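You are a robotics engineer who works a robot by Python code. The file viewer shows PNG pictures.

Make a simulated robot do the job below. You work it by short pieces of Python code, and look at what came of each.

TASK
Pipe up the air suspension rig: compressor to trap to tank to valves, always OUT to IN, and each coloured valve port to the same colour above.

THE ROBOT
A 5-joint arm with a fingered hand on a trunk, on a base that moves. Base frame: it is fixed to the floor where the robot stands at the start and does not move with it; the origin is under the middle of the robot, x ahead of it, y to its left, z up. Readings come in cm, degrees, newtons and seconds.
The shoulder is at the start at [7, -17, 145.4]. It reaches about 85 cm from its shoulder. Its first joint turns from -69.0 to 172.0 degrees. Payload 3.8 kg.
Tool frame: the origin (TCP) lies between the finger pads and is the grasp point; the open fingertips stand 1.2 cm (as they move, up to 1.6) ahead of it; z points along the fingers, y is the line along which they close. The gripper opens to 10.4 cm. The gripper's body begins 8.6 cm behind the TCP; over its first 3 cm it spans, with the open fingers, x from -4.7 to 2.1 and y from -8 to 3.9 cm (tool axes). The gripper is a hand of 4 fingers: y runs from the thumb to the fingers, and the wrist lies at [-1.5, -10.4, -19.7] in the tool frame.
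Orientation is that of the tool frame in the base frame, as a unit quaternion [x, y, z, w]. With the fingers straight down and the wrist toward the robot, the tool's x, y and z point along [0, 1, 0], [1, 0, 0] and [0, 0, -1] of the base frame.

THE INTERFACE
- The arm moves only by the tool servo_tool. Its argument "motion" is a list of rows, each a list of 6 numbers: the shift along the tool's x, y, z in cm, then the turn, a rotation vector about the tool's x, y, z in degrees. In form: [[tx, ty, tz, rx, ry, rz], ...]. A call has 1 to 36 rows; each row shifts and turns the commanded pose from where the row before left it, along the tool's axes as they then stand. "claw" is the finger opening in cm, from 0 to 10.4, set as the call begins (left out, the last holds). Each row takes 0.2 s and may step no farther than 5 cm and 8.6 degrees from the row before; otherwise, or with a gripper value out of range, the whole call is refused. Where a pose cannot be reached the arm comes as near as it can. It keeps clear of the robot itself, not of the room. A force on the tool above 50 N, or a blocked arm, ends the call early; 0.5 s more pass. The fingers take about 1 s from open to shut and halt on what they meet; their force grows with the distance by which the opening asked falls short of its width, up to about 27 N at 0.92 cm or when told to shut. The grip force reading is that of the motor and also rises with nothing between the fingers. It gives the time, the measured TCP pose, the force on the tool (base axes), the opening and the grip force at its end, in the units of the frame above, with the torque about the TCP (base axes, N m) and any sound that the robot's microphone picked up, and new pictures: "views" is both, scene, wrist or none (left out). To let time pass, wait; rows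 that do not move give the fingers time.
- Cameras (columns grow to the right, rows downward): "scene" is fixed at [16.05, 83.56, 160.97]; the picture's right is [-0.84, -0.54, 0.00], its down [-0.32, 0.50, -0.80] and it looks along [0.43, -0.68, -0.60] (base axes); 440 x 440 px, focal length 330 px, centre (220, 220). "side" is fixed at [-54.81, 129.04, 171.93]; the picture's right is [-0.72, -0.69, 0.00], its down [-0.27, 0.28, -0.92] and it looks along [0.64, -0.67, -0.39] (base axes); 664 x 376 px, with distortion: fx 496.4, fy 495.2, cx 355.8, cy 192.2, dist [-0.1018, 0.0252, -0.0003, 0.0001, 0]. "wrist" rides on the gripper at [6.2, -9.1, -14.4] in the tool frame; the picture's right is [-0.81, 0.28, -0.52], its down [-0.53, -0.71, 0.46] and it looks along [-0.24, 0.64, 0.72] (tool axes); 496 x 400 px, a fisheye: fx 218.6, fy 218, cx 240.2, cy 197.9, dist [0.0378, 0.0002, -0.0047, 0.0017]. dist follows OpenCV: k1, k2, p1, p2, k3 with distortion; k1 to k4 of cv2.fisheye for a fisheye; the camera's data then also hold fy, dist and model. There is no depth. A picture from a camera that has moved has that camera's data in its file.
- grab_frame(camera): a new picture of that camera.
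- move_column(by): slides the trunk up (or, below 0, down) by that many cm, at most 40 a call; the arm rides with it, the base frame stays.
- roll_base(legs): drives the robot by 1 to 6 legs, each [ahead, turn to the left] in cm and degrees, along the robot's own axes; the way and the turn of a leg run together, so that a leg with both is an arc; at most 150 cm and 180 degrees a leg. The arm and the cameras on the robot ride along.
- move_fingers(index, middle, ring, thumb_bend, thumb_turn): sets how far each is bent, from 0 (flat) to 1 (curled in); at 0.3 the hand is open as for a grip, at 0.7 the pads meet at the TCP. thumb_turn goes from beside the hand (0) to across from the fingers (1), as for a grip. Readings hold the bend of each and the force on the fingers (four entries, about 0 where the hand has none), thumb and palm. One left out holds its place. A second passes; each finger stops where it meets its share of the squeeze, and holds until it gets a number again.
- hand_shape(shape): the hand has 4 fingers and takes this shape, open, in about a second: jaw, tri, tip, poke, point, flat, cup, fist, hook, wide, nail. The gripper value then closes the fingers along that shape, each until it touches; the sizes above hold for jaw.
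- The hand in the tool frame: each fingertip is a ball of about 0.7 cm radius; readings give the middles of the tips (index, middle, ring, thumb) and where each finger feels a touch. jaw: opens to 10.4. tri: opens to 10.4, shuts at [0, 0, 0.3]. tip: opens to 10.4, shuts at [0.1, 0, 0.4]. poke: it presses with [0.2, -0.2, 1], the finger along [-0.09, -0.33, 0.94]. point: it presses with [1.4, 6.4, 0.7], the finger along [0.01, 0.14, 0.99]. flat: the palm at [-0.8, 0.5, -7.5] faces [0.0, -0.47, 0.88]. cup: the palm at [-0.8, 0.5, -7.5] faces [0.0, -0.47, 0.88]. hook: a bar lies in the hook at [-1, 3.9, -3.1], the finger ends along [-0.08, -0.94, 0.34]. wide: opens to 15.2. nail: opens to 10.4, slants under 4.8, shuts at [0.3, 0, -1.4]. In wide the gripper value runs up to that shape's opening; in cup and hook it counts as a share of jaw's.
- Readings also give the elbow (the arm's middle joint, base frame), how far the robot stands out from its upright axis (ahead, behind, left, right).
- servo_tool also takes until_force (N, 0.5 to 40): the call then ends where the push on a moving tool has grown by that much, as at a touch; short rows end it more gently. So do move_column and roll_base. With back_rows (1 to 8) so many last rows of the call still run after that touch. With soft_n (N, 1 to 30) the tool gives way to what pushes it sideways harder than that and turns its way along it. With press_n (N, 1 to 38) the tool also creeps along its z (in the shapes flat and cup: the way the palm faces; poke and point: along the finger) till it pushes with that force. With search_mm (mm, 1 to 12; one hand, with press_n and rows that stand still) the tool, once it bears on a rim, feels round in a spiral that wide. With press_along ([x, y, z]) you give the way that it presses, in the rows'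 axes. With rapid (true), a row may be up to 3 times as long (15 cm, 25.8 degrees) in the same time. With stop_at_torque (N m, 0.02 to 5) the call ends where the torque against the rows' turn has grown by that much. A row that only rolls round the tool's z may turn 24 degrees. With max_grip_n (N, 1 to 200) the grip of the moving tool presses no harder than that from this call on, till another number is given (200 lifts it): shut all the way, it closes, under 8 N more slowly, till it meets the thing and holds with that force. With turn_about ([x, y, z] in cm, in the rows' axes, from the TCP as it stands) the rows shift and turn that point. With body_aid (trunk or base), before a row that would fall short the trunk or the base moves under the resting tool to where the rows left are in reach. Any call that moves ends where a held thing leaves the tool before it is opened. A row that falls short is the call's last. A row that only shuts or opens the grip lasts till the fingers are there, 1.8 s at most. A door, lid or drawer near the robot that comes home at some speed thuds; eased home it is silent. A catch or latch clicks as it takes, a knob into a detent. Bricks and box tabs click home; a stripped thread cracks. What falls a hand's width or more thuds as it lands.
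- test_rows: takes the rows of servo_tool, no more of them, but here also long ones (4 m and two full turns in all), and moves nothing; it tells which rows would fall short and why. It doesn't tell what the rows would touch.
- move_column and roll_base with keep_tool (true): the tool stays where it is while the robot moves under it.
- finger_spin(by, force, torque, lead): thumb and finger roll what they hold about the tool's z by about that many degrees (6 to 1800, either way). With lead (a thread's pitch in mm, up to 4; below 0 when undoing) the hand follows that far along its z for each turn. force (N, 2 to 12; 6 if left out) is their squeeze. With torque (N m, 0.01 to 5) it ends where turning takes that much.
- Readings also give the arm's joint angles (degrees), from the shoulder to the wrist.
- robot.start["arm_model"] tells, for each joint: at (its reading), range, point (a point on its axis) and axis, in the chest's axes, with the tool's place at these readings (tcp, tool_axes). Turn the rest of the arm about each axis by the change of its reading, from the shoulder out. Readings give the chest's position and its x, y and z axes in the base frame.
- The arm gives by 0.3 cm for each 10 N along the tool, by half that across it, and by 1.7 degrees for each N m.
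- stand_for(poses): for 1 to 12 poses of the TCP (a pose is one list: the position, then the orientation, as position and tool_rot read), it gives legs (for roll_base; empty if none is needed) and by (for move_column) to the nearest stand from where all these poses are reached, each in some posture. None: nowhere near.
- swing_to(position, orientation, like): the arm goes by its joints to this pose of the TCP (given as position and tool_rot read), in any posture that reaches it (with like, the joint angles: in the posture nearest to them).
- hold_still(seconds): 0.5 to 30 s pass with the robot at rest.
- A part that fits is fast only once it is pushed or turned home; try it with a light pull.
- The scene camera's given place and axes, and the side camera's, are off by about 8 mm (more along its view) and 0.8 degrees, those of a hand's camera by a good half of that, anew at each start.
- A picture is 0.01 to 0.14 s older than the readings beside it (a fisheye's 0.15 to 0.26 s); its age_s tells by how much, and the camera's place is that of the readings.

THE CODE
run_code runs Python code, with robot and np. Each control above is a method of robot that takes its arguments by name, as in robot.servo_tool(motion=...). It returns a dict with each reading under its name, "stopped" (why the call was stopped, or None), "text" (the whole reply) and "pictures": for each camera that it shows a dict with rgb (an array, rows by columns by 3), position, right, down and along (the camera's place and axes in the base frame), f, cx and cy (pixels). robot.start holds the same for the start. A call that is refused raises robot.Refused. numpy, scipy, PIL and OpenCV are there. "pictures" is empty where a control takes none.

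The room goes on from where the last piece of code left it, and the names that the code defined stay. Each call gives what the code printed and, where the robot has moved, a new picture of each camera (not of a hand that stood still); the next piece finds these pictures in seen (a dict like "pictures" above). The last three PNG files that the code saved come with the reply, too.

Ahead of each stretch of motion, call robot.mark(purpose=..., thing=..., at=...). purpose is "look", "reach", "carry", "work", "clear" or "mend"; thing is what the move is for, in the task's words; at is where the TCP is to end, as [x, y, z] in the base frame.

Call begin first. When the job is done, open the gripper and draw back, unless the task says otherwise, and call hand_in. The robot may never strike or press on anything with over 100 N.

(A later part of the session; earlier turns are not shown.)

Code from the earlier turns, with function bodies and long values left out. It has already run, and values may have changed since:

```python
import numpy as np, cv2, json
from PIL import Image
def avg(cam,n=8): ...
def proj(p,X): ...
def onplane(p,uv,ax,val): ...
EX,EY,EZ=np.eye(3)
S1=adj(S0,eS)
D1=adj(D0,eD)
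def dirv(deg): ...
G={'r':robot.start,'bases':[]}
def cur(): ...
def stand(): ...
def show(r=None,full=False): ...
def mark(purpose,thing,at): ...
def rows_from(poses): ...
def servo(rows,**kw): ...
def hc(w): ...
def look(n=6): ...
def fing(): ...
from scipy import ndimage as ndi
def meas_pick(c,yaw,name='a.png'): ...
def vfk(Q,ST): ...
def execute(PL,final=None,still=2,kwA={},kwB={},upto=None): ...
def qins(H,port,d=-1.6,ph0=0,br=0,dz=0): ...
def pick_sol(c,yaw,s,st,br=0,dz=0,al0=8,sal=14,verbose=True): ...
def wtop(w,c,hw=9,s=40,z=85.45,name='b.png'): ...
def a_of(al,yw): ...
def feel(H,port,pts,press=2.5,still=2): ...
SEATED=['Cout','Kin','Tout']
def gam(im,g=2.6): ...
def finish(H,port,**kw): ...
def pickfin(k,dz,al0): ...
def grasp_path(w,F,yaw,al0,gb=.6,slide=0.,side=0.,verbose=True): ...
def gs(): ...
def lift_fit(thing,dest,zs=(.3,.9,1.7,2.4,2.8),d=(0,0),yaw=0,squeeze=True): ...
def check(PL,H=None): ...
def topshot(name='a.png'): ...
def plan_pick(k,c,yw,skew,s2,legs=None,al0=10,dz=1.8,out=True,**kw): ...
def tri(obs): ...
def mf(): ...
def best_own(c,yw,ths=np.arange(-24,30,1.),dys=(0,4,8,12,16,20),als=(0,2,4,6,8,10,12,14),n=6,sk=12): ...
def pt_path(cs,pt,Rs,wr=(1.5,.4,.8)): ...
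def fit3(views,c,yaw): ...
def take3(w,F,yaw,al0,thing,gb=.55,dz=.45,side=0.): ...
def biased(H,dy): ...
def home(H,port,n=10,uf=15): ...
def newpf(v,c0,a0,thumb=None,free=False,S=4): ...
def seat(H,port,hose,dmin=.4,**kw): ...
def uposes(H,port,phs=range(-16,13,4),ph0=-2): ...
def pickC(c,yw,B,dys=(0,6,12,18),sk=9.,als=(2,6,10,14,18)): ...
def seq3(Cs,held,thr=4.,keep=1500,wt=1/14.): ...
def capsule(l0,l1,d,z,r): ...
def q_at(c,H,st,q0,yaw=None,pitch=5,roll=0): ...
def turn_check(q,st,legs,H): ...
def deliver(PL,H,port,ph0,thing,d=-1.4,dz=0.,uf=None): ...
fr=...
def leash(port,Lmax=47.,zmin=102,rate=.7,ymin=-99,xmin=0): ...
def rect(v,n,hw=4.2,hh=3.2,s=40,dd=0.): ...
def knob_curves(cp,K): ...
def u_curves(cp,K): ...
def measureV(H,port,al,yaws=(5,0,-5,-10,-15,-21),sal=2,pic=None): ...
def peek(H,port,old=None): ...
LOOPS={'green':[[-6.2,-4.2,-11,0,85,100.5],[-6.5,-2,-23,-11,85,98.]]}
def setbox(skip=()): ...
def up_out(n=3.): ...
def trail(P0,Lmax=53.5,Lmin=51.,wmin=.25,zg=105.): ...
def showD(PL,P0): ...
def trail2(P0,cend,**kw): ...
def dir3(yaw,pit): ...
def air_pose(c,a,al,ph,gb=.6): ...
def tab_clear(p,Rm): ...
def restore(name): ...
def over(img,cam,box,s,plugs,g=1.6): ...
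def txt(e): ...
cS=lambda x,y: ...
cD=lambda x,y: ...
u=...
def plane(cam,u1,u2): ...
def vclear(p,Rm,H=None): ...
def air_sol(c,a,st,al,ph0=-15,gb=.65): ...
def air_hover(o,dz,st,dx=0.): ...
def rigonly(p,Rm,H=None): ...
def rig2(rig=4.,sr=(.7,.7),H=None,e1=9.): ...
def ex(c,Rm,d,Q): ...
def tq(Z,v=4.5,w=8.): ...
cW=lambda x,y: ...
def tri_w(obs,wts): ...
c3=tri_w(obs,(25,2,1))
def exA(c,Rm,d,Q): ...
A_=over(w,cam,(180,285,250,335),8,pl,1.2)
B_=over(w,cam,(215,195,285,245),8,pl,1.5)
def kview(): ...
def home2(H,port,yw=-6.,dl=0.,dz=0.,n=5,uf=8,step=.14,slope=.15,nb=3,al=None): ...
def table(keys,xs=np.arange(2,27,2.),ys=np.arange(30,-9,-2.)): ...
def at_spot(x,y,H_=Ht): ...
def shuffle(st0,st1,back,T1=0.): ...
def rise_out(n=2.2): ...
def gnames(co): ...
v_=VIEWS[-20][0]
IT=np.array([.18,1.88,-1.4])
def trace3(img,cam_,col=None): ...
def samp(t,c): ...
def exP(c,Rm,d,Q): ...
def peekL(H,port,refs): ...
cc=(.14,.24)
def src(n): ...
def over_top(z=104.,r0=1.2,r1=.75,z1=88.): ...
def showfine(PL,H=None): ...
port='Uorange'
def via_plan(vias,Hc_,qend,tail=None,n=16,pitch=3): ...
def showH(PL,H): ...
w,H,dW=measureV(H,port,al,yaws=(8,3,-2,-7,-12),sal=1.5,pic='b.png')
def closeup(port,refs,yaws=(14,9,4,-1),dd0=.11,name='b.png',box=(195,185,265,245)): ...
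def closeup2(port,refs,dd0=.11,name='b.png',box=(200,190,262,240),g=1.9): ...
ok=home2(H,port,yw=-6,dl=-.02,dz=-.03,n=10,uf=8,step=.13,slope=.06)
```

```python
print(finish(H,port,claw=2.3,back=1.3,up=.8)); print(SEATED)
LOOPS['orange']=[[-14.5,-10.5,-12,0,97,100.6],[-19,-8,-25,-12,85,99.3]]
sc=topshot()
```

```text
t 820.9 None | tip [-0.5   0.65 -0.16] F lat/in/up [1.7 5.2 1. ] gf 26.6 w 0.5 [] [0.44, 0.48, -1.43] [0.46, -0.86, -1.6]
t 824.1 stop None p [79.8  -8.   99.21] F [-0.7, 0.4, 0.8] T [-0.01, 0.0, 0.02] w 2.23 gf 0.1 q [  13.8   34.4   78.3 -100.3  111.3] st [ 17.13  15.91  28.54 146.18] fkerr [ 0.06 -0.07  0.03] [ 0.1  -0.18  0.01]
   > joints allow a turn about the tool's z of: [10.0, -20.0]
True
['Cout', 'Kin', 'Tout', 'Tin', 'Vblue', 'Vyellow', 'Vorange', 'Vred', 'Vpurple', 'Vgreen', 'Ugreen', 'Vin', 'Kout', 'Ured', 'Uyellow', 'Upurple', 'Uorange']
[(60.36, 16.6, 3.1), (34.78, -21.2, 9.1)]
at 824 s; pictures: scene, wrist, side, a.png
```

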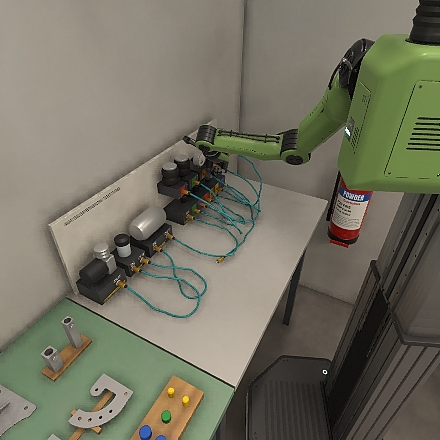

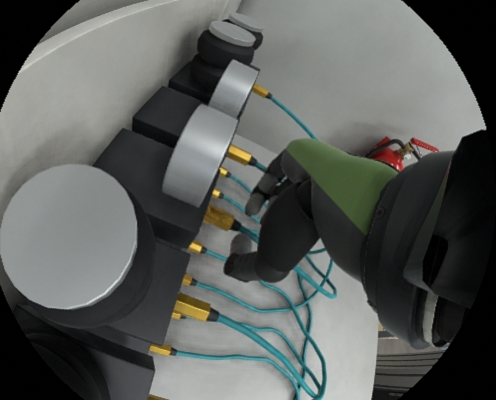

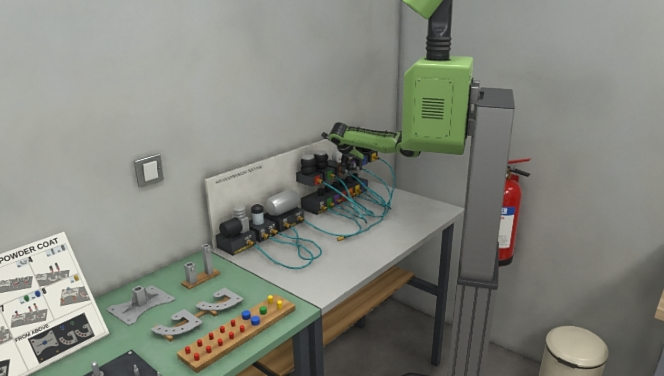

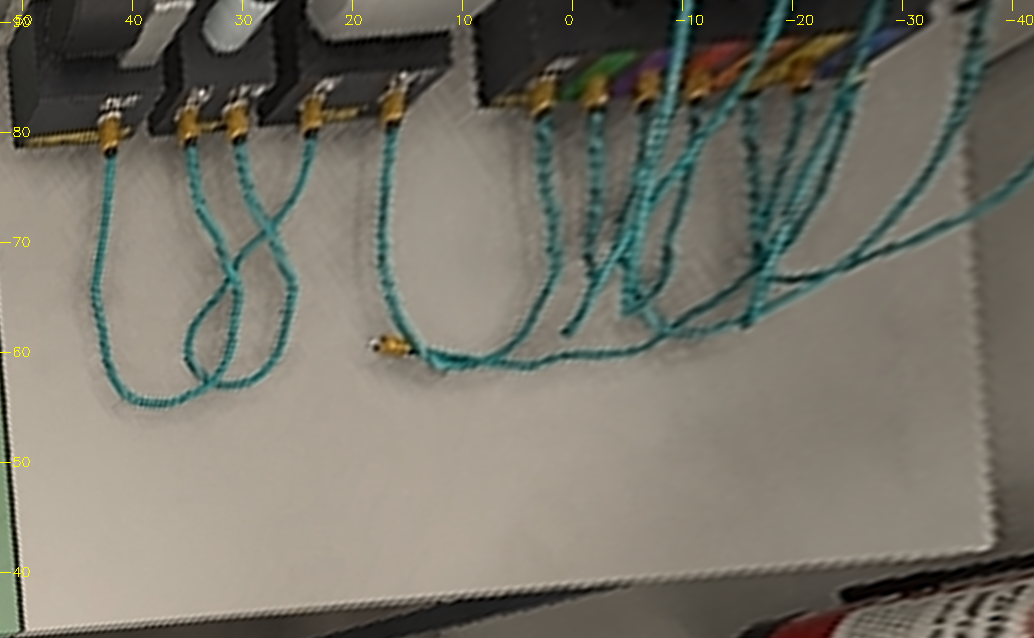

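```python
st=stand()
for sk in (-4,0,4,8,12,16,20):
    print(sk,end=' '); pick_sol(np.array([60.36,16.4,85.71]),82+sk,1,st,al0=10)
for ph in (-8,-4,0,4):
    for a_l in (6,10,14):
        Ht=dict(H,a=a_of(a_l,-6),al=a_l,yaw=-6)
        try:
            q=qins(Ht,'Ublue',1.0,ph)(st); print(a_l,ph,np.round(q),np.round(rigonly(*vfk(q[None],st),Ht)[0,:-2].min(),1))
        except Exception as e: print(a_l,ph,e)
    break
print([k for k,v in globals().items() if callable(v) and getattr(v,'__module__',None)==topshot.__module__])
```

```text
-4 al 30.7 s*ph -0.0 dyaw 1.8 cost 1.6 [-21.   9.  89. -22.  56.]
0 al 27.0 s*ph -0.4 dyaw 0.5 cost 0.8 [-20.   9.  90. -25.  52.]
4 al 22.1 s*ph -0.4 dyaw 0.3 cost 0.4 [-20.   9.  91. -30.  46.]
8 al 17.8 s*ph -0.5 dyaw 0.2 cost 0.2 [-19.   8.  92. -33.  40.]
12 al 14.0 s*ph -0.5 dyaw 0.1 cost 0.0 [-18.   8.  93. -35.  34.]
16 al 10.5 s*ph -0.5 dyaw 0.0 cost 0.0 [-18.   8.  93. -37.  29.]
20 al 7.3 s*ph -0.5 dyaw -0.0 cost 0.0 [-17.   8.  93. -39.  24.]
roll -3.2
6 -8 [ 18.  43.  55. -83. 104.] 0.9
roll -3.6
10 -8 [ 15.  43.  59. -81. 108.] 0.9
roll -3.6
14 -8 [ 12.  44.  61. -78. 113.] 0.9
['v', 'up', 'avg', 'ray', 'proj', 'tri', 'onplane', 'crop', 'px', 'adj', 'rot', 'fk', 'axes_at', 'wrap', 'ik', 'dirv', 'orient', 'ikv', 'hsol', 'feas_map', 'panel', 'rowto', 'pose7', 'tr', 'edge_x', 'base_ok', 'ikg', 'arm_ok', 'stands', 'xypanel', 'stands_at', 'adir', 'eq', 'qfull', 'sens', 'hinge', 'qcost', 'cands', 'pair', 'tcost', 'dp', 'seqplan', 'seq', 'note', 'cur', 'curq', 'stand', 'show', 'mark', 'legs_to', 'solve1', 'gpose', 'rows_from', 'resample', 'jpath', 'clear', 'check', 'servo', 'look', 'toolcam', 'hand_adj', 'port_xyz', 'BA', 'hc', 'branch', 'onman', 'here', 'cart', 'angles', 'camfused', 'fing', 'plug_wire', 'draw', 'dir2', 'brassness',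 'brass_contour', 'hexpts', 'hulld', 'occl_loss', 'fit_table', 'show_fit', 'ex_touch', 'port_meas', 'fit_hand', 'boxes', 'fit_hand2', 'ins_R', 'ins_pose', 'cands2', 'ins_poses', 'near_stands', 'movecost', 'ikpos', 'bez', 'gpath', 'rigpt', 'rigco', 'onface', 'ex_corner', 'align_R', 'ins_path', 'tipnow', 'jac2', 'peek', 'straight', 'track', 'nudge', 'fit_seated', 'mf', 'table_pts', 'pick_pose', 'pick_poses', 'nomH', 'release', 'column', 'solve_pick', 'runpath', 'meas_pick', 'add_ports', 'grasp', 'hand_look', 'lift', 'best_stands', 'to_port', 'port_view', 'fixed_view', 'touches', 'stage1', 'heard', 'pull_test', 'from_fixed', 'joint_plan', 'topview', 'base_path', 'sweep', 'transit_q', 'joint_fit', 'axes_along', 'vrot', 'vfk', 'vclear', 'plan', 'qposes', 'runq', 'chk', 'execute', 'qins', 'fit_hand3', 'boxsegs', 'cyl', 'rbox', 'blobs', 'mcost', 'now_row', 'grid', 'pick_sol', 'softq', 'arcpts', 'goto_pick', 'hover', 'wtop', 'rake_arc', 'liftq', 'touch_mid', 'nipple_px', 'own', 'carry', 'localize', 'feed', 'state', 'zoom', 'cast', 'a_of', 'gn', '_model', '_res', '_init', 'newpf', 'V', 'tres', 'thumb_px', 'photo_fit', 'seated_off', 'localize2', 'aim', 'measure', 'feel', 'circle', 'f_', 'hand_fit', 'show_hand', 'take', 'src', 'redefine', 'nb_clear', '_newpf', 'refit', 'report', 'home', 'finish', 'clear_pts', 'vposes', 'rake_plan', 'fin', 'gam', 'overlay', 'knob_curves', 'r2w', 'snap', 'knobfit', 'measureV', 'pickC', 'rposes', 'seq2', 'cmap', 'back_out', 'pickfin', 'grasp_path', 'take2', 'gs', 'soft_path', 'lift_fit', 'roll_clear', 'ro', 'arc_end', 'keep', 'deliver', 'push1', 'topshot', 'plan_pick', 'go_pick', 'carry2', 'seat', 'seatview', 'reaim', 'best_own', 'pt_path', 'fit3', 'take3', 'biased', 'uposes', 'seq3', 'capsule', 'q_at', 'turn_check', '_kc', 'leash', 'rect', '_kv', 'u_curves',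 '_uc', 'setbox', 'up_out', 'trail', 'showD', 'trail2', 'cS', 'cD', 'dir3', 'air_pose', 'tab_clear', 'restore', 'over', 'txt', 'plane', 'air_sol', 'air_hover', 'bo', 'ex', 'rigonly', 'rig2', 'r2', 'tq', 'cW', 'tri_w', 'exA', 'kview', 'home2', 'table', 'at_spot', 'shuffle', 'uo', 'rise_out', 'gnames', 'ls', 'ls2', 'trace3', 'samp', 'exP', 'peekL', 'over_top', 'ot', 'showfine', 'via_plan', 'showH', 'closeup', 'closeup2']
at 824 s; pictures: none, as the robot has not moved
```

```python
print(src('trace3')); print(src('samp')); print(src('tri')); print(src('pt_path')); print(src('take3')); print(src('grasp_path')); print(src('wtop')); print(IT)
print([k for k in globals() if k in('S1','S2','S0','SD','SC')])
sd=avg('side',10); sc=avg('scene',10)
c3=np.array([60.36,16.4,85.71]); print(proj(S1,c3),proj(S2,c3))
u=proj(S1,c3).ravel().round().astype(int); v_=proj(S2,c3).ravel().round().astype(int)
A_=over(sc,S1,(u[0]-25,u[1]-25,u[0]+35,u[1]+12),9,[(c3,dirv(82))]); B_=over(sd,S2,(v_[0]-25,v_[1]-25,v_[0]+35,v_[1]+12),9,[(c3,dirv(82))])
Image.fromarray(np.vstack([A_,B_])).save('a.png')
```

```text
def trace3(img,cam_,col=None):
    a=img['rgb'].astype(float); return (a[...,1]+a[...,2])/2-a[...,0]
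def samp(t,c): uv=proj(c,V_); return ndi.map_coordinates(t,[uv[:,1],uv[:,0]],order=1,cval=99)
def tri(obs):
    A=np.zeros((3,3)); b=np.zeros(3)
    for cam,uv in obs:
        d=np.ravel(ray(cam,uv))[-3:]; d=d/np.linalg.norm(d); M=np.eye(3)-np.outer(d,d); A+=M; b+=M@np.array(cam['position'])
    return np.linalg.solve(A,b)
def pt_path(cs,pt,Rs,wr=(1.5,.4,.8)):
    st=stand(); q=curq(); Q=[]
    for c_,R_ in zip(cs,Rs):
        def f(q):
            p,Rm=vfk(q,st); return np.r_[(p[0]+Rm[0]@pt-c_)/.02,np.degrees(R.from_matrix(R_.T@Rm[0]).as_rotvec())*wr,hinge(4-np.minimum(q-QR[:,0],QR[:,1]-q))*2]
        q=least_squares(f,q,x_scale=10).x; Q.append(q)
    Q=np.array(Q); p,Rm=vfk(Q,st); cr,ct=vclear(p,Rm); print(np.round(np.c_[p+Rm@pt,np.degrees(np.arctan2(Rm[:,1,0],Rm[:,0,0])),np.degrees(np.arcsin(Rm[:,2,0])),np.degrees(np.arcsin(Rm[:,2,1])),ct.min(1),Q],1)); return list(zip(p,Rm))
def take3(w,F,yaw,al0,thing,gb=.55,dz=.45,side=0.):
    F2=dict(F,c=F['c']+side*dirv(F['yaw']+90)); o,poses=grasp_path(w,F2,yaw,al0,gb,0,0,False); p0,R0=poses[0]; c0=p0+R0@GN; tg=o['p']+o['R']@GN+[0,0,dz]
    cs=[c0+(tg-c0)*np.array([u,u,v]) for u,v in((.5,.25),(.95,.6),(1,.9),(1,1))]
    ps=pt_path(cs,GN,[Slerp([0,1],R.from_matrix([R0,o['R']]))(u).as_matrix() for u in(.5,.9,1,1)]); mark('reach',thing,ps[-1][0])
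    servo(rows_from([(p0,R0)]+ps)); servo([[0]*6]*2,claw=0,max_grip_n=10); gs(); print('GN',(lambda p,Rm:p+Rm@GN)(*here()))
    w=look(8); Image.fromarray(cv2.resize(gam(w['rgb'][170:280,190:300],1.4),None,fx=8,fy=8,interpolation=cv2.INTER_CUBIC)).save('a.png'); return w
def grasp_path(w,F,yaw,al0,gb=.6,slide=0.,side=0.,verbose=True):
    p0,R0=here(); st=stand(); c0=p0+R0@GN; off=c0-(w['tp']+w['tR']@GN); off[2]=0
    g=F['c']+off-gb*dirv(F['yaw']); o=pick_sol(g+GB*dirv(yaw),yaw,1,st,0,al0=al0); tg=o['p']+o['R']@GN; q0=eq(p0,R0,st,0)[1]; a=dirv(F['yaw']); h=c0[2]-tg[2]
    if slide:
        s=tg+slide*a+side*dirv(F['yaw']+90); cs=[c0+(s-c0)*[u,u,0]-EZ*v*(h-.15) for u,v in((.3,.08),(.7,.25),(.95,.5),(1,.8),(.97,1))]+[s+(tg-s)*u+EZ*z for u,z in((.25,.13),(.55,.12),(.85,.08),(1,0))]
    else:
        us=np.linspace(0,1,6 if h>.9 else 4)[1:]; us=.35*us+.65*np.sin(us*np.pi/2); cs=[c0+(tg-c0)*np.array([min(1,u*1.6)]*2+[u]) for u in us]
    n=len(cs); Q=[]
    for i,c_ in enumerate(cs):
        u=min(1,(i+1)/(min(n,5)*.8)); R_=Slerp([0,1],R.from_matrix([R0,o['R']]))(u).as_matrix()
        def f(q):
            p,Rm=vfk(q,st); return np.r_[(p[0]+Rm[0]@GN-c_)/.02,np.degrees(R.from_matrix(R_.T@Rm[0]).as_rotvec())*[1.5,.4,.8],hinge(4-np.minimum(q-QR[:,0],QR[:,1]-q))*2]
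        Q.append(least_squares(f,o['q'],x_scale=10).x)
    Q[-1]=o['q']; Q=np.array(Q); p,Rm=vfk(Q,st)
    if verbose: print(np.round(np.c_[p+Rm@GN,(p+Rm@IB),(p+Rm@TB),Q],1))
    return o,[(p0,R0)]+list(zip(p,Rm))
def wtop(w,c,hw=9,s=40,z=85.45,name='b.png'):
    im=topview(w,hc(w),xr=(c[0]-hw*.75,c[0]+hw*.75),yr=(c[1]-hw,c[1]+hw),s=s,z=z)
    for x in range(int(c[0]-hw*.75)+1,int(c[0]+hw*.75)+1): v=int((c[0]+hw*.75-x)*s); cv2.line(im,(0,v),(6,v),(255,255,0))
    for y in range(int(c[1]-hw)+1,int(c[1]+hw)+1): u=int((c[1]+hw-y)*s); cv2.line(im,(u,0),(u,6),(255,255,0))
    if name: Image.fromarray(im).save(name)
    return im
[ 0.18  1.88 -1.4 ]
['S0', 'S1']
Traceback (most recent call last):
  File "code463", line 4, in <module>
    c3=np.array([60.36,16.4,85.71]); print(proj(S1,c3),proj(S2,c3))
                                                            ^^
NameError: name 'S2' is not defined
at 824 s; pictures: none, as the robot has not moved
```

```python
ua=proj(S1,c3).ravel().round().astype(int); ub=proj(D1,c3).ravel().round().astype(int); print(ua,ub)
A_=over(sc,S1,(ua[0]-25,ua[1]-25,ua[0]+35,ua[1]+12),9,[(c3,dirv(82))]); B_=over(sd,D1,(ub[0]-25,ub[1]-25,ub[0]+35,ub[1]+12),9,[(c3,dirv(82))])
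Image.fromarray(np.vstack([A_,B_])).save('a.png')
# hose 9 by voting of both views, per y-slab
def tealmap(img): a=img['rgb'].astype(float); return ndi.gaussian_filter((a[...,1]+a[...,2])/2-a[...,0],.4)
ta,tb=tealmap(sc),tealmap(sd)
for x_ in (76,72,68,66,64,63,62,61,60):
    Y,Z_=np.meshgrid(np.arange(12.5,24,.1),np.arange(85.3,91,.1)); P_=np.c_[np.full(Y.size,x_),Y.ravel(),Z_.ravel()]
    s1=ndi.map_coordinates(ta,proj(S1,P_)[:,::-1].T,order=1); s2_=ndi.map_coordinates(tb,proj(D1,P_)[:,::-1].T,order=1)
    i=np.argmax(s1+s2_); print(np.round(P_[i],1),round(s1[i]),round(s2_[i]))
```

```text
[220 259] [340 238]
[76.  18.5 87.6] 34 31
[72.  19.6 88.1] 21 37
[68.  18.8 87.2] 33 33
[66.  19.  87.5] 30 33
[64.  17.7 86.9] 32 30
[63.  16.9 86.5] 31 32
[62.  16.9 86.9] 31 32
[61.  17.4 87.5] 27 30
[60.  12.8 85.3] 42 33
at 824 s; pictures: a.png
```

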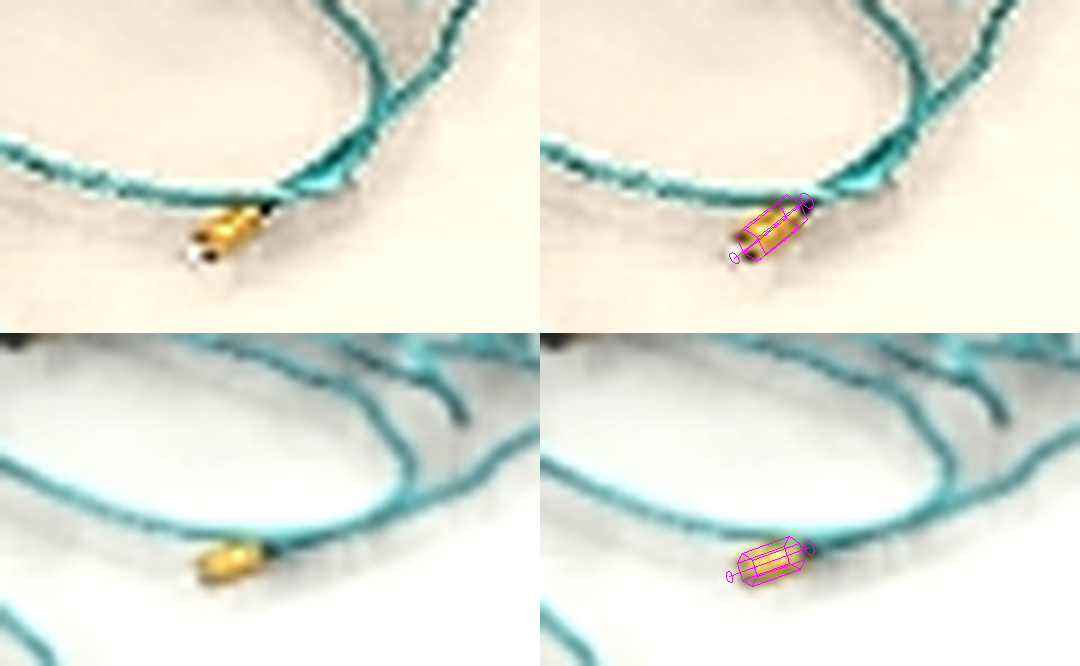

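```python
setbox(skip=['nine'])
ro=rise_out(); r2=rig2(5.); ot=over_top(106.,r1=1.1,z1=89.5)
ch=c3+1.9*dirv(82)
PL=plan_pick('3L',ch,82,14,stand(),al0=12,dz=2.6,tab=6,rig=3.5,extra=lambda *a:np.r_[ro(*a),r2(*a),ot(*a)])
showfine(PL); tq(PL['B'])
```

```text
al 13.6 s*ph -0.5 dyaw 0.0 cost 0.0 [-16.   6.  92. -36.  31.]
cost 120 legs None qt None
[[  78.3   -7.5  103.3    1.9   17.5   25.4  -85.2   10.8   36.1   87.3 -105.4  104.6]
 [  75.2   -0.2  106.     4.6   20.2   87.   -84.7    6.7   32.5  104.4 -108.3   88.6]
 [  70.2    8.9  105.1    4.1   19.2  114.1  -77.9    2.1   23.   115.5 -104.2   72.6]
 [  65.4   14.6  100.8    5.3   14.9  124.5  -72.9   -4.5   14.   116.4  -92.1   58.8]
 [  63.3   16.8   95.7    5.6    9.8  122.7  -73.5  -10.4    9.8  110.9  -73.9   47.1]
 [  61.7   17.6   90.6    6.6    4.8  107.6  -76.   -15.4    7.5  102.8  -52.6   36.4]]
[[  79.8   -8.   100.6  -12.6   -4.1   -0.7    0.    14.9    3.    13.8   34.4   78.3 -100.3  111.3]
 [  79.1   -7.8  102.   -12.3   -4.8    0.6    0.    16.2    3.8   12.3   35.2   82.8 -102.9  108. ]
 [  78.3   -7.5  103.3  -12.    -5.5    1.9    0.    17.5    4.8   10.8   36.1   87.3 -105.4  104.6]
 [  77.7   -6.   104.3  -10.4   -6.     2.9    0.    18.5    5.1    9.8   35.7   91.9 -106.7  100.7]
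 [  77.    -4.5  105.2   -8.9   -6.5    3.9    0.    19.5    5.3    8.7   35.4   96.4 -108.    96.8]
 [  76.2   -2.3  105.6   -6.6   -7.2    4.2    0.    19.8    5.4    7.7   34.   100.4 -108.1   92.7]
 [  75.2   -0.2  106.    -4.4   -7.9    4.6    0.    20.2    5.7    6.7   32.5  104.4 -108.3   88.6]
 [  74.1    2.2  105.9   -2.    -8.9    4.4    0.    20.     6.2    5.7   30.4  107.7 -107.7   84.5]
 [  72.9    4.5  105.9    0.4   -9.9    4.5    0.    20.1    6.8    4.6   28.2  111.  -107.1   80.5]
 [  71.5    6.7  105.4    2.7  -11.     4.     0.    19.6    7.5    3.4   25.6  113.2 -105.6   76.6]
 [  70.2    8.9  105.1    5.   -12.2    4.1    0.    19.2    8.3    2.1   23.   115.5 -104.2   72.6]
 [  68.8   10.7  104.1    6.9  -13.4    3.9    3.    18.2    9.3    0.4   20.3  116.3 -101.7   69. ]
 [  67.4   12.4  103.2    8.8  -14.7    4.4    4.    17.2    9.9   -1.2   17.7  117.2  -99.2   65.4]
 [  66.4   13.5  102.    10.   -15.5    4.5    4.    16.    10.3   -2.9   15.8  116.8  -95.7   62.1]
 [  65.4   14.6  100.8   11.2  -16.4    5.3    4.    14.9   11.2   -4.5   14.   116.4  -92.1   58.8]
 [  64.9   15.3   99.5   11.9  -16.9    5.9    7.    13.6   11.8   -6.    12.8  115.2  -87.8   55.8]
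 [  64.2   16.    98.3   12.6  -17.5    5.9    8.    12.4   12.6   -7.6   11.5  114.1  -83.5   52.8]
 [  63.8   16.4   97.    13.1  -17.9    5.7    8.    11.1   13.    -9.    10.7  112.5  -78.7   49.9]
 [  63.3   16.8   95.7   13.5  -18.3    5.6    8.     9.8   13.5  -10.4    9.8  110.9  -73.9   47.1]
 [  62.9   17.    94.4   13.8  -18.7    5.8    8.     8.5   13.8  -11.7    9.2  108.9  -68.7   44.4]
 [  62.5   17.3   93.1   14.   -19.1    6.1    8.     7.2   14.2  -13.     8.6  107.   -63.5   41.6]
 [  62.1   17.4   91.8   14.2  -19.4    6.4    8.     6.    14.3  -14.2    8.   104.9  -58.1   39. ]
 [  61.7   17.6   90.6   14.4  -19.9    6.6    9.     4.8   14.5  -15.4    7.5  102.8  -52.6   36.4]
 [  61.2   17.6   89.4   14.5  -20.3    6.2   15.     3.7   14.9  -16.5    7.   100.5  -47.    33.8]
 [  60.7   17.7   88.3   14.6  -20.9    6.    15.     2.6   15.4  -17.6    6.5   98.2  -41.4   31.2]]
16 every row is in reach
fingertips at the last pose, as now bent (base frame): [[62.7, 17.9, 88.2], [60.5, 15.9, 91.3], [60.4, 14.1, 91.5], [58.9, 17.6, 88.3]]
at 824 s; pictures: scene, wrist, side
```

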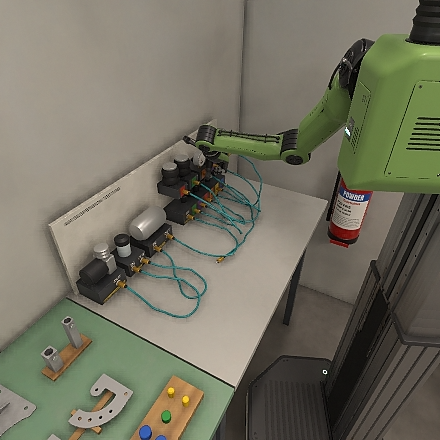

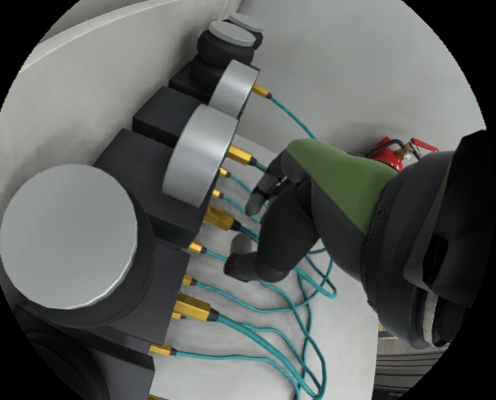

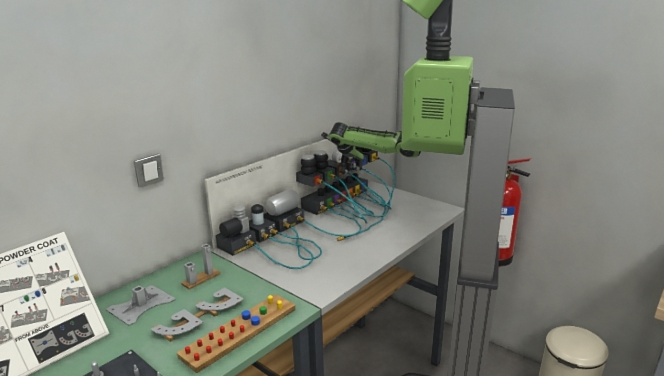

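```python
ch=c3+1.7*dirv(82)+1.3*dirv(172)
PL=plan_pick('3L',ch,82,14,stand(),al0=12,dz=2.6,tab=6,rig=3.5,extra=lambda *a:np.r_[ro(*a),r2(*a),ot(*a)])
p,Rm=vfk(PL['B'],stand()); print(np.round(vclear(p,Rm)[0].min(1),1))
thing='blue hose, free plug'
assert PL['cost']<200
mark('reach',thing,p[-1]); execute(PL,pickfin('3L',2.6,12),kwB=dict(claw=2.4))
w,F=meas_pick(c3,82); wtop(w,F['c'],hw=10,s=36)
```

```text
al 14.3 s*ph -0.5 dyaw 0.0 cost 0.0 [-18.   5.  93. -35.  31.]
cost 118 legs None qt None
[[  78.3   -7.6  103.3    1.9   17.5   24.1  -85.2   10.7   36.2   87.2 -105.4  104.8]
 [  75.5   -1.4  106.1    4.7   20.3   75.3  -85.7    6.2   33.9  104.  -107.9   89.8]
 [  71.2    6.8  106.     4.6   20.1  102.3  -80.6    1.2   26.4  116.2 -103.1   74.6]
 [  66.1   13.4  102.7    5.3   16.8  114.4  -75.1   -5.7   16.8  120.   -91.9   60.4]
 [  62.9   16.3   97.     5.8   11.1  116.8  -74.   -12.3   10.8  114.5  -73.9   48. ]
 [  60.6   17.4   91.     6.5    5.3  105.3  -75.4  -17.5    7.3  105.   -52.1   36.7]]
[-0.7  1.9  3.9  4.7  4.9  4.6  4.8  5.3  6.2  5.8  5.9  6.5  6.4]
al 14.3 s*ph -0.5 dyaw 0.0 cost 0.0 [-18.   5.  93. -35.  31.]
rows 22 clear [2.97 2.56] every row is in reach
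t 828.6 stop None p [59.4  17.89 86.62] F [-0.5, -0.4, -0.7] T [0.0, 0.01, -0.03] w 2.44 gf 0.0 q [-19.6   5.9  99.4 -40.2  31.2] st [ 17.13  15.91  28.54 146.18] fkerr [-0.02  0.05 -0.17] [ 0.11 -0.01  0.19]
   > mean force: [0.05, -0.1, 0.01]
   > joints allow a turn about the tool's z of: [0.0, 0.0]
ff [0.1, 0.0, 0.0, 0.0, 0.0, 0.0] tips [[0.19, 2.0, -1.29], [-0.84, -0.35, -4.84], [-2.53, -0.71, -5.48], [0.26, -1.97, -1.52]] bend [0.71, 0.93, 0.95, 0.5, 1.0]
plug [60.55 16.94 85.71] moved [0.19 0.54 0.  ] yaw 76.7 inl 0.42
at 829 s; pictures: scene, wrist, side, a.png, b.png
```

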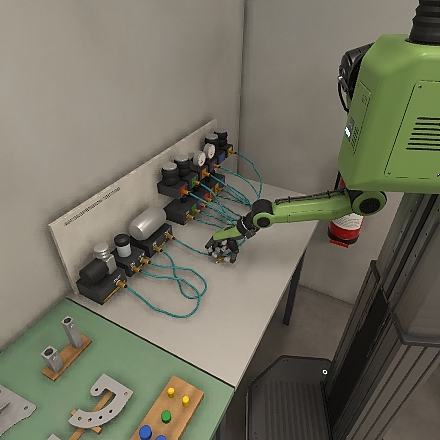

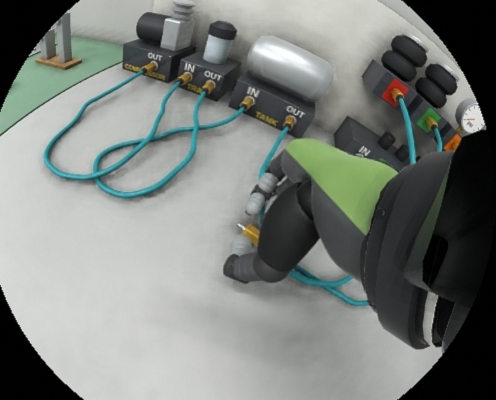

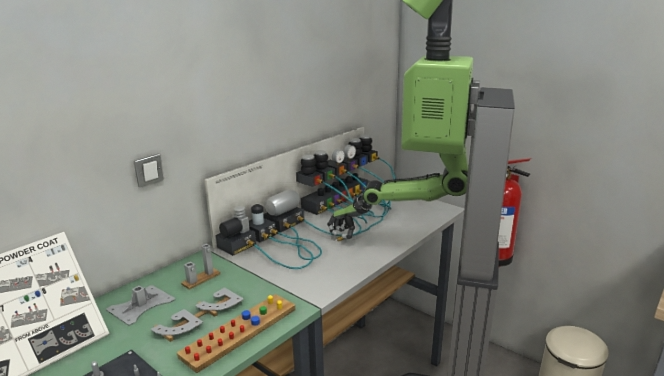

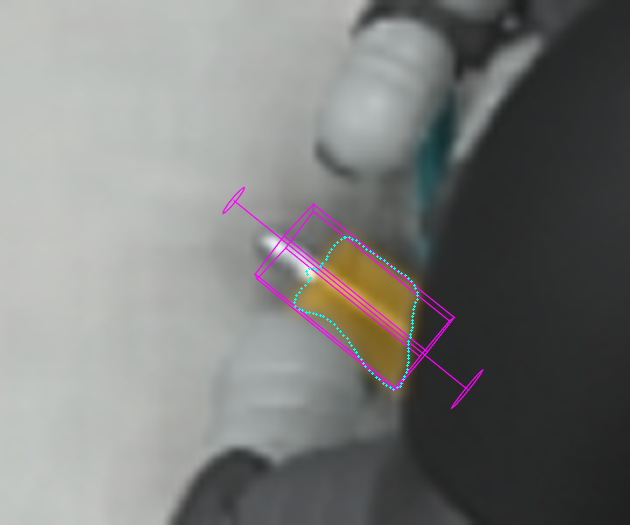

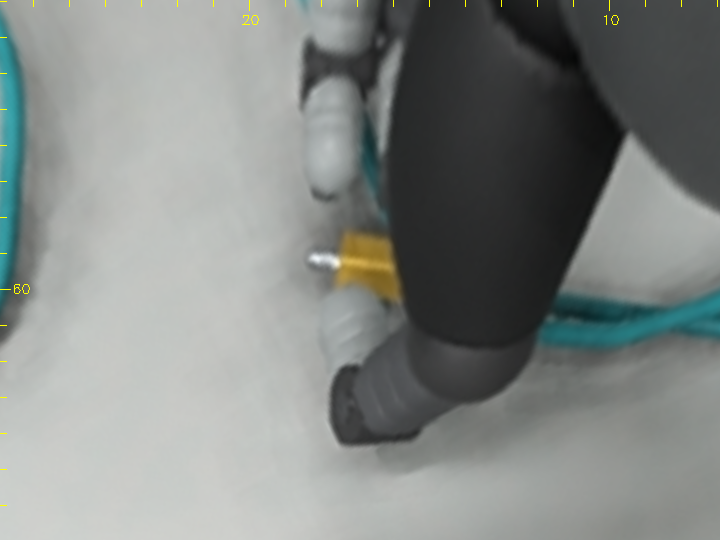

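```python
w=look(16); cam=hc(w); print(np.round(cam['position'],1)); print(src('onplane'))
fr=np.ravel(onplane(cam,(245.6,228.4),85.71)); tp_=np.ravel(onplane(cam,(236.8,223.0),85.71)); print(fr,tp_,np.degrees(np.arctan2(*(tp_-fr)[[1,0]])))
cc=fr-1.2*dirv(81)
Image.fromarray(over(w,cam,(225,195,285,255),9,[(cc,dirv(81))])).save('a.png'); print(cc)
tw=tealmap(w)
for v0 in (150,160,165,170,205,210,215,220,224):
    us=np.arange(255,285); u0=us[np.argmax(tw[v0,us])]; seg=tw[v0,u0-3:u0+4]; seg=np.maximum(seg-seg.min(),0); u1=u0-3+(seg@np.arange(7))/seg.sum()
    zs=np.arange(85.3,89.5,.05); P_=np.array([np.ravel(onplane(cam,(u1,v0),z)) for z in zs]); s1=ndi.map_coordinates(ta,proj(S1,P_)[:,::-1].T,order=1)
    i=np.argmax(s1); print(v0,round(u1,1),round(tw[v0,u0]),np.round(P_[i],2),round(s1[i]))
for u0 in (305,312,320,328,336):
    vs=np.arange(265,305); t_=tw[vs,u0]; pk=[vs[i] for i in range(1,len(vs)-1) if t_[i]>t_[i-1] and t_[i]>=t_[i+1] and t_[i]>30]
    print(u0,[(v1,np.round(np.ravel(onplane(cam,(u0,v1),85.3))[:2],1).tolist(),np.round(np.ravel(onplane(cam,(u0,v1),86.5))[:2],1).tolist()) for v1 in pk])
```

```text
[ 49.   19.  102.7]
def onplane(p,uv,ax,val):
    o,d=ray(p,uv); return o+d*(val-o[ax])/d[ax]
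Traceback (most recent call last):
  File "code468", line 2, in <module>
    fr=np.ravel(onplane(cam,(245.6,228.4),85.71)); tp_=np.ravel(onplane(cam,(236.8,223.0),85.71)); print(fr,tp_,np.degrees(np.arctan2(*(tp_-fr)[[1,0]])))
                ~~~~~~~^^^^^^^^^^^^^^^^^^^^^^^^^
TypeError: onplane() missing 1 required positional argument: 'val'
at 829 s; pictures: none, as the robot has not moved
```

```python
oz=lambda cam,uv,z:np.ravel(onplane(cam,uv,2,z))
fr=oz(cam,(245.6,228.4),85.71); tp_=oz(cam,(236.8,223.0),85.71); print(fr,tp_,np.degrees(np.arctan2(*(tp_-fr)[[1,0]])))
cc=fr-1.2*dirv(81)
Image.fromarray(over(w,cam,(225,195,285,255),9,[(cc,dirv(81))])).save('a.png'); print(cc)
tw=tealmap(w)
for v0 in (150,160,165,170,205,210,215,220,224):
    us=np.arange(255,285); u0=us[np.argmax(tw[v0,us])]; seg=tw[v0,u0-3:u0+4]; seg=np.maximum(seg-seg.min(),0); u1=u0-3+(seg@np.arange(7))/seg.sum()
    zs=np.arange(85.3,89.5,.05); P_=np.array([oz(cam,(u1,v0),z) for z in zs]); s1=ndi.map_coordinates(ta,proj(S1,P_)[:,::-1].T,order=1)
    i=np.argmax(s1); print(v0,round(u1,1),round(tw[v0,u0]),np.round(P_[i],2),round(s1[i]))
for u0 in (305,312,320,328,336):
    vs=np.arange(265,305); t_=tw[vs,u0]; pk=[vs[i] for i in range(1,len(vs)-1) if t_[i]>t_[i-1] and t_[i]>=t_[i+1] and t_[i]>30]
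    print(u0,[(v1,np.round(oz(cam,(u0,v1),85.3)[:2],1).tolist(),np.round(oz(cam,(u0,v1),86.5)[:2],1).tolist()) for v1 in pk])
```

```text
[60.68 17.46 85.71] [60.75 18.43 85.71] 85.97326236613414
[60.49 16.27 85.71]
150 272.8 105 [72.03 18.63 87.15] 23
160 267.1 102 [69.48 18.68 87.25] 28
165 264.4 98 [68.6 18.7 87.1] 33
170 262.1 112 [67.68 18.66 87.05] 25
205 263.3 15 [64.19 16.84 85.9 ] 31
210 261.6 33 [63.01 16.87 86.45] 31
215 260.6 38 [61.97 16.83 86.95] 32
220 259.7 13 [61.71 16.66 86.55] 28
224 260.0 18 [61.23 16.51 86.65] 23
305 [(np.int64(272), [59.6, 10.3], [58.9, 10.9]), (np.int64(280), [58.8, 10.1], [58.1, 10.7])]
312 [(np.int64(282), [59.0, 9.3], [58.3, 9.9])]
320 [(np.int64(283), [59.2, 8.3], [58.5, 9.1])]
328 [(np.int64(284), [59.5, 7.4], [58.8, 8.2])]
336 [(np.int64(283), [60.1, 6.4], [59.3, 7.3]), (np.int64(292), [59.1, 6.2], [58.4, 7.1])]
at 829 s; pictures: a.png
```

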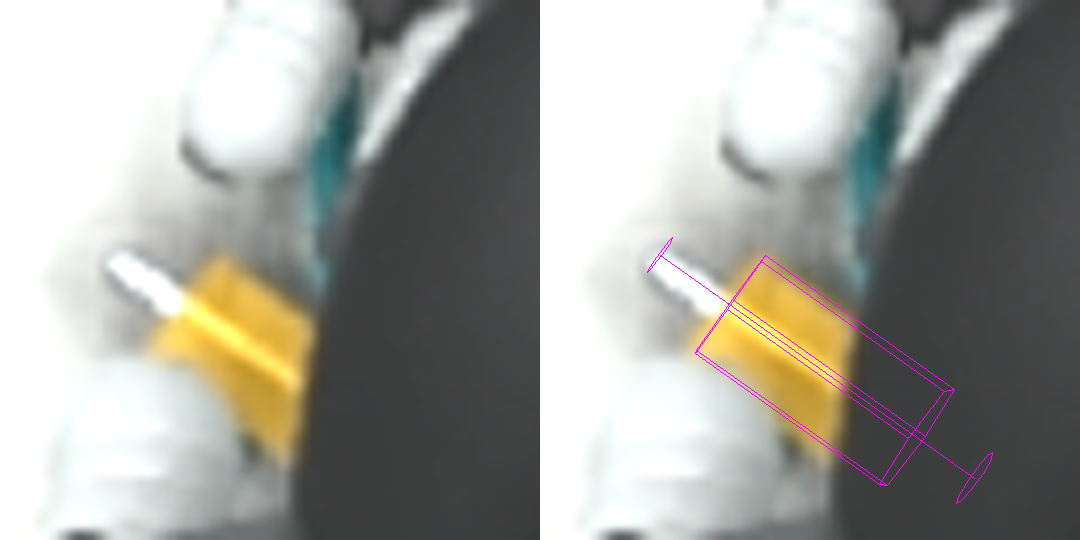

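```python
F=dict(F,c=np.array([60.49,16.27,85.71]),yaw=82.)
o,poses=grasp_path(w,F,82+14,12,gb=.65,slide=2.6,side=.1)
mark('reach',thing,o['p'])
servo(rows_from(poses)+[[0]*6],until_force=8,back_rows=1); show(); fing()
w=look(10); cam=hc(w)
Image.fromarray(over(w,cam,(205,180,295,265),6,[(F['c'],dirv(82))])).save('a.png')
```

```text
al 12.1 s*ph -0.5 dyaw 0.0 cost 0.0 [-18.   8.  93. -36.  32.]
[[ 59.7  17.9  88.   61.7  18.2  88.   58.   17.8  88.1 -18.8   5.8  98.3 -40.   30.9]
 [ 60.2  18.1  87.6  62.2  18.4  87.6  58.5  18.   87.7 -17.6   5.7  96.7 -39.6  30.7]
 [ 60.6  18.2  87.   62.5  18.5  87.1  58.8  18.1  87.1 -16.8   5.6  94.9 -38.7  30.4]
 [ 60.6  18.2  86.3  62.6  18.5  86.4  58.9  18.1  86.5 -16.3   5.5  93.1 -37.5  30.2]
 [ 60.6  18.2  85.9  62.6  18.5  85.9  58.8  18.1  86.  -16.1   5.4  92.  -36.5  30.2]
 [ 60.6  17.6  85.9  62.5  17.9  85.9  58.8  17.5  86.  -16.5   6.1  92.3 -36.6  30.6]
 [ 60.5  16.8  85.8  62.5  17.1  85.9  58.7  16.7  86.  -17.2   6.9  92.7 -36.6  31.1]
 [ 60.4  16.   85.8  62.4  16.3  85.8  58.7  16.   85.9 -17.8   7.8  93.1 -36.5  31.6]
 [ 60.4  15.6  85.7  62.4  15.9  85.8  58.6  15.6  85.8 -18.    8.2  93.1 -36.4  31.8]]
t 831.6 stop None p [60.49 15.6  84.4 ] F [0.6, 0.8, 0.0] T [0.0, 0.01, 0.0] w 2.44 gf 0.0 q [-18.    8.3  93.5 -37.2  31.8] st [ 17.13  15.91  28.54 146.18] fkerr [-0.   -0.06 -0.01] [0.09 0.01 0.  ]
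   > touch: [-, -, -, [-0.21, -2.21, -0.7]]
   > joints allow a turn about the tool's z of: [0.0, 0.0]
ff [0.1, 0.0, 0.0, 0.0, 0.4, 0.1] tips [[0.35, 2.04, -1.29], [-0.81, -0.39, -4.7], [-2.53, -0.71, -5.48], [0.26, -1.97, -1.52]] bend [0.71, 0.93, 0.95, 0.5, 1.0]
at 832 s; pictures: scene, wrist, side, a.png
```

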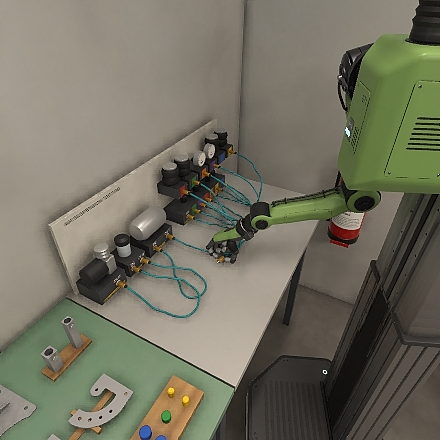

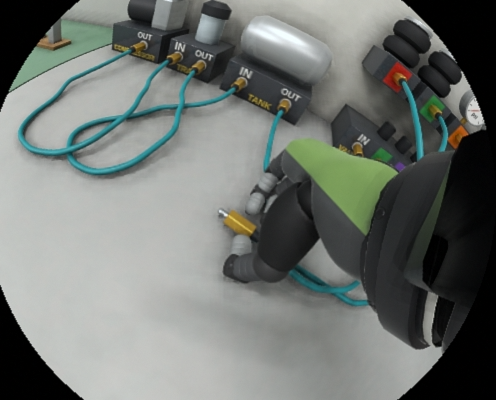

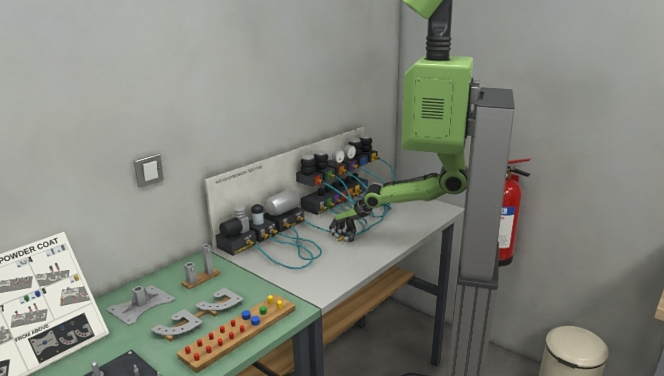

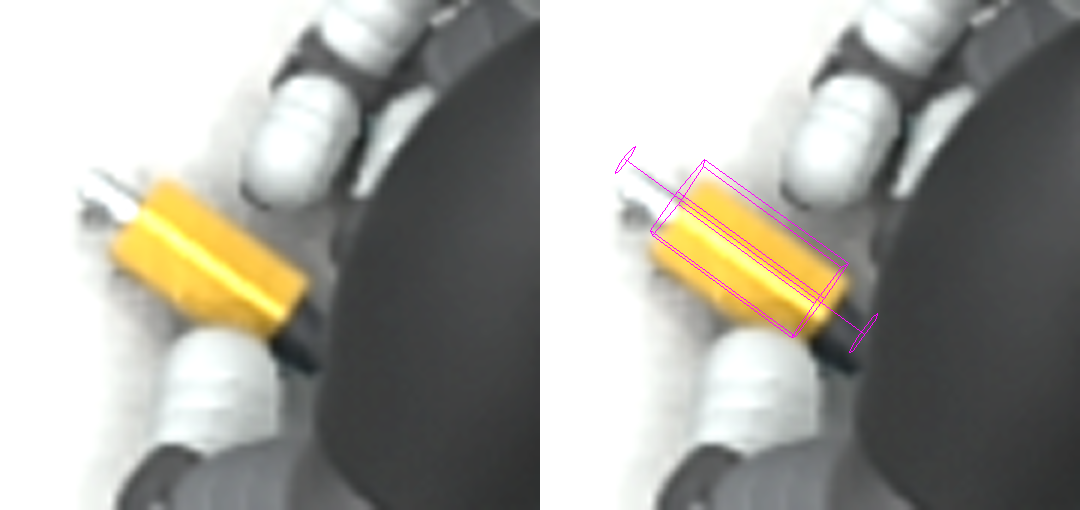

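```python
dn=[float(x) for x in o['R'].T@(-EZ)]
mark('reach',thing,cur()[0])
servo([[0]*6]*2,claw=0,max_grip_n=10,press_n=2.5,press_along=dn); gs()
w=look(8); Image.fromarray(cv2.resize(gam(w['rgb'][170:280,190:300],1.3),None,fx=8,fy=8,interpolation=cv2.INTER_CUBIC)).save('a.png')
```

```text
t 832.7 w 1.09 gf 9.8 touch [0.38, 0.64, -1.35] [0.13, -0.96, -1.36] F [-0.1  0.3  2.3] tips [0.37, 1.11, -1.39] [0.28, -1.46, -1.61]
at 833 s; pictures: scene, wrist, side, a.png
```

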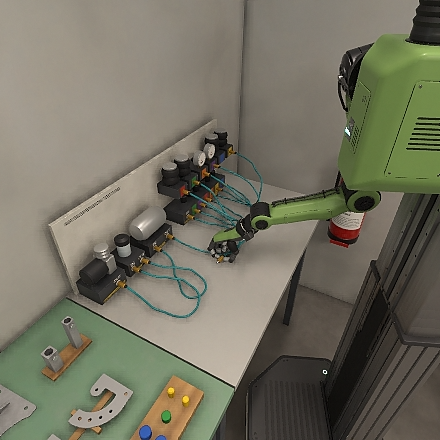

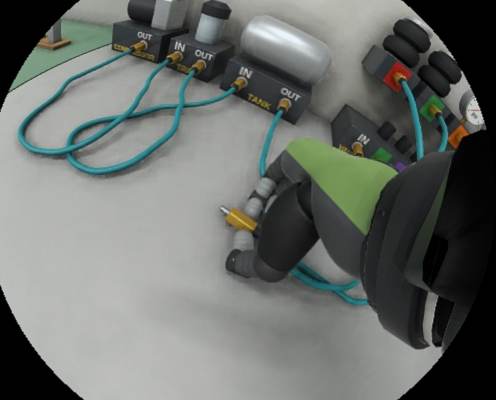

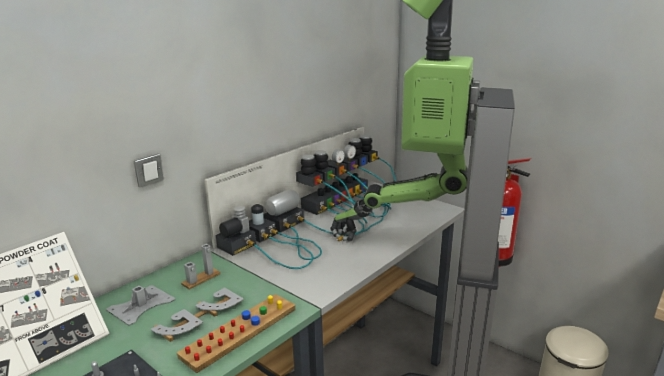

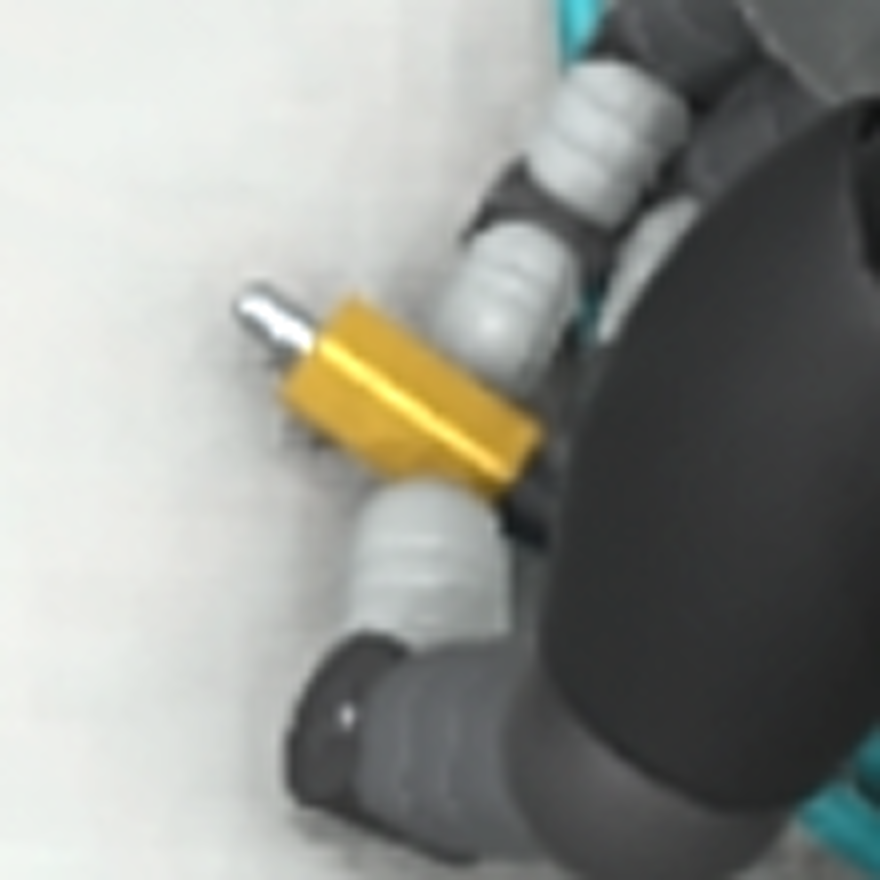

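```python
w,H,al=lift_fit(thing,'upper blue port',zs=(.3,.8,1.4,1.8,2.),yaw=0,d=(-2.2,-.3),squeeze=False)
print({k:np.round(H[k],2) for k in('c','tip','al','yaw','roll')},al)
```

```text
t 834.3 w 0.57 gf 12.0 touch [0.22, 0.44, -0.88] [0.11, -0.81, -1.21] F [ 0.2 -0.  -0.1] tips [0.25, 0.87, -1.27] [0.17, -1.24, -1.4]
photo al 13.2 yaw 0.6 roll 48 x [ 0.47 -0.01  0.04] sd [2.3 1.8] tip [ 2.75 -0.16 -0.57] noise 37 [(14, 131), (14, 121), (14, 117)]
al0 11.9 mid [ 0.26 -0.18 -1.2 ]
{'c': array([ 0.71, -0.19, -1.05]), 'tip': array([ 2.75, -0.16, -0.57]), 'al': np.float64(13.21), 'yaw': np.float64(0.55), 'roll': np.float64(47.84)} 11.896463794985703
at 834 s; pictures: scene, wrist, side, a.png
```

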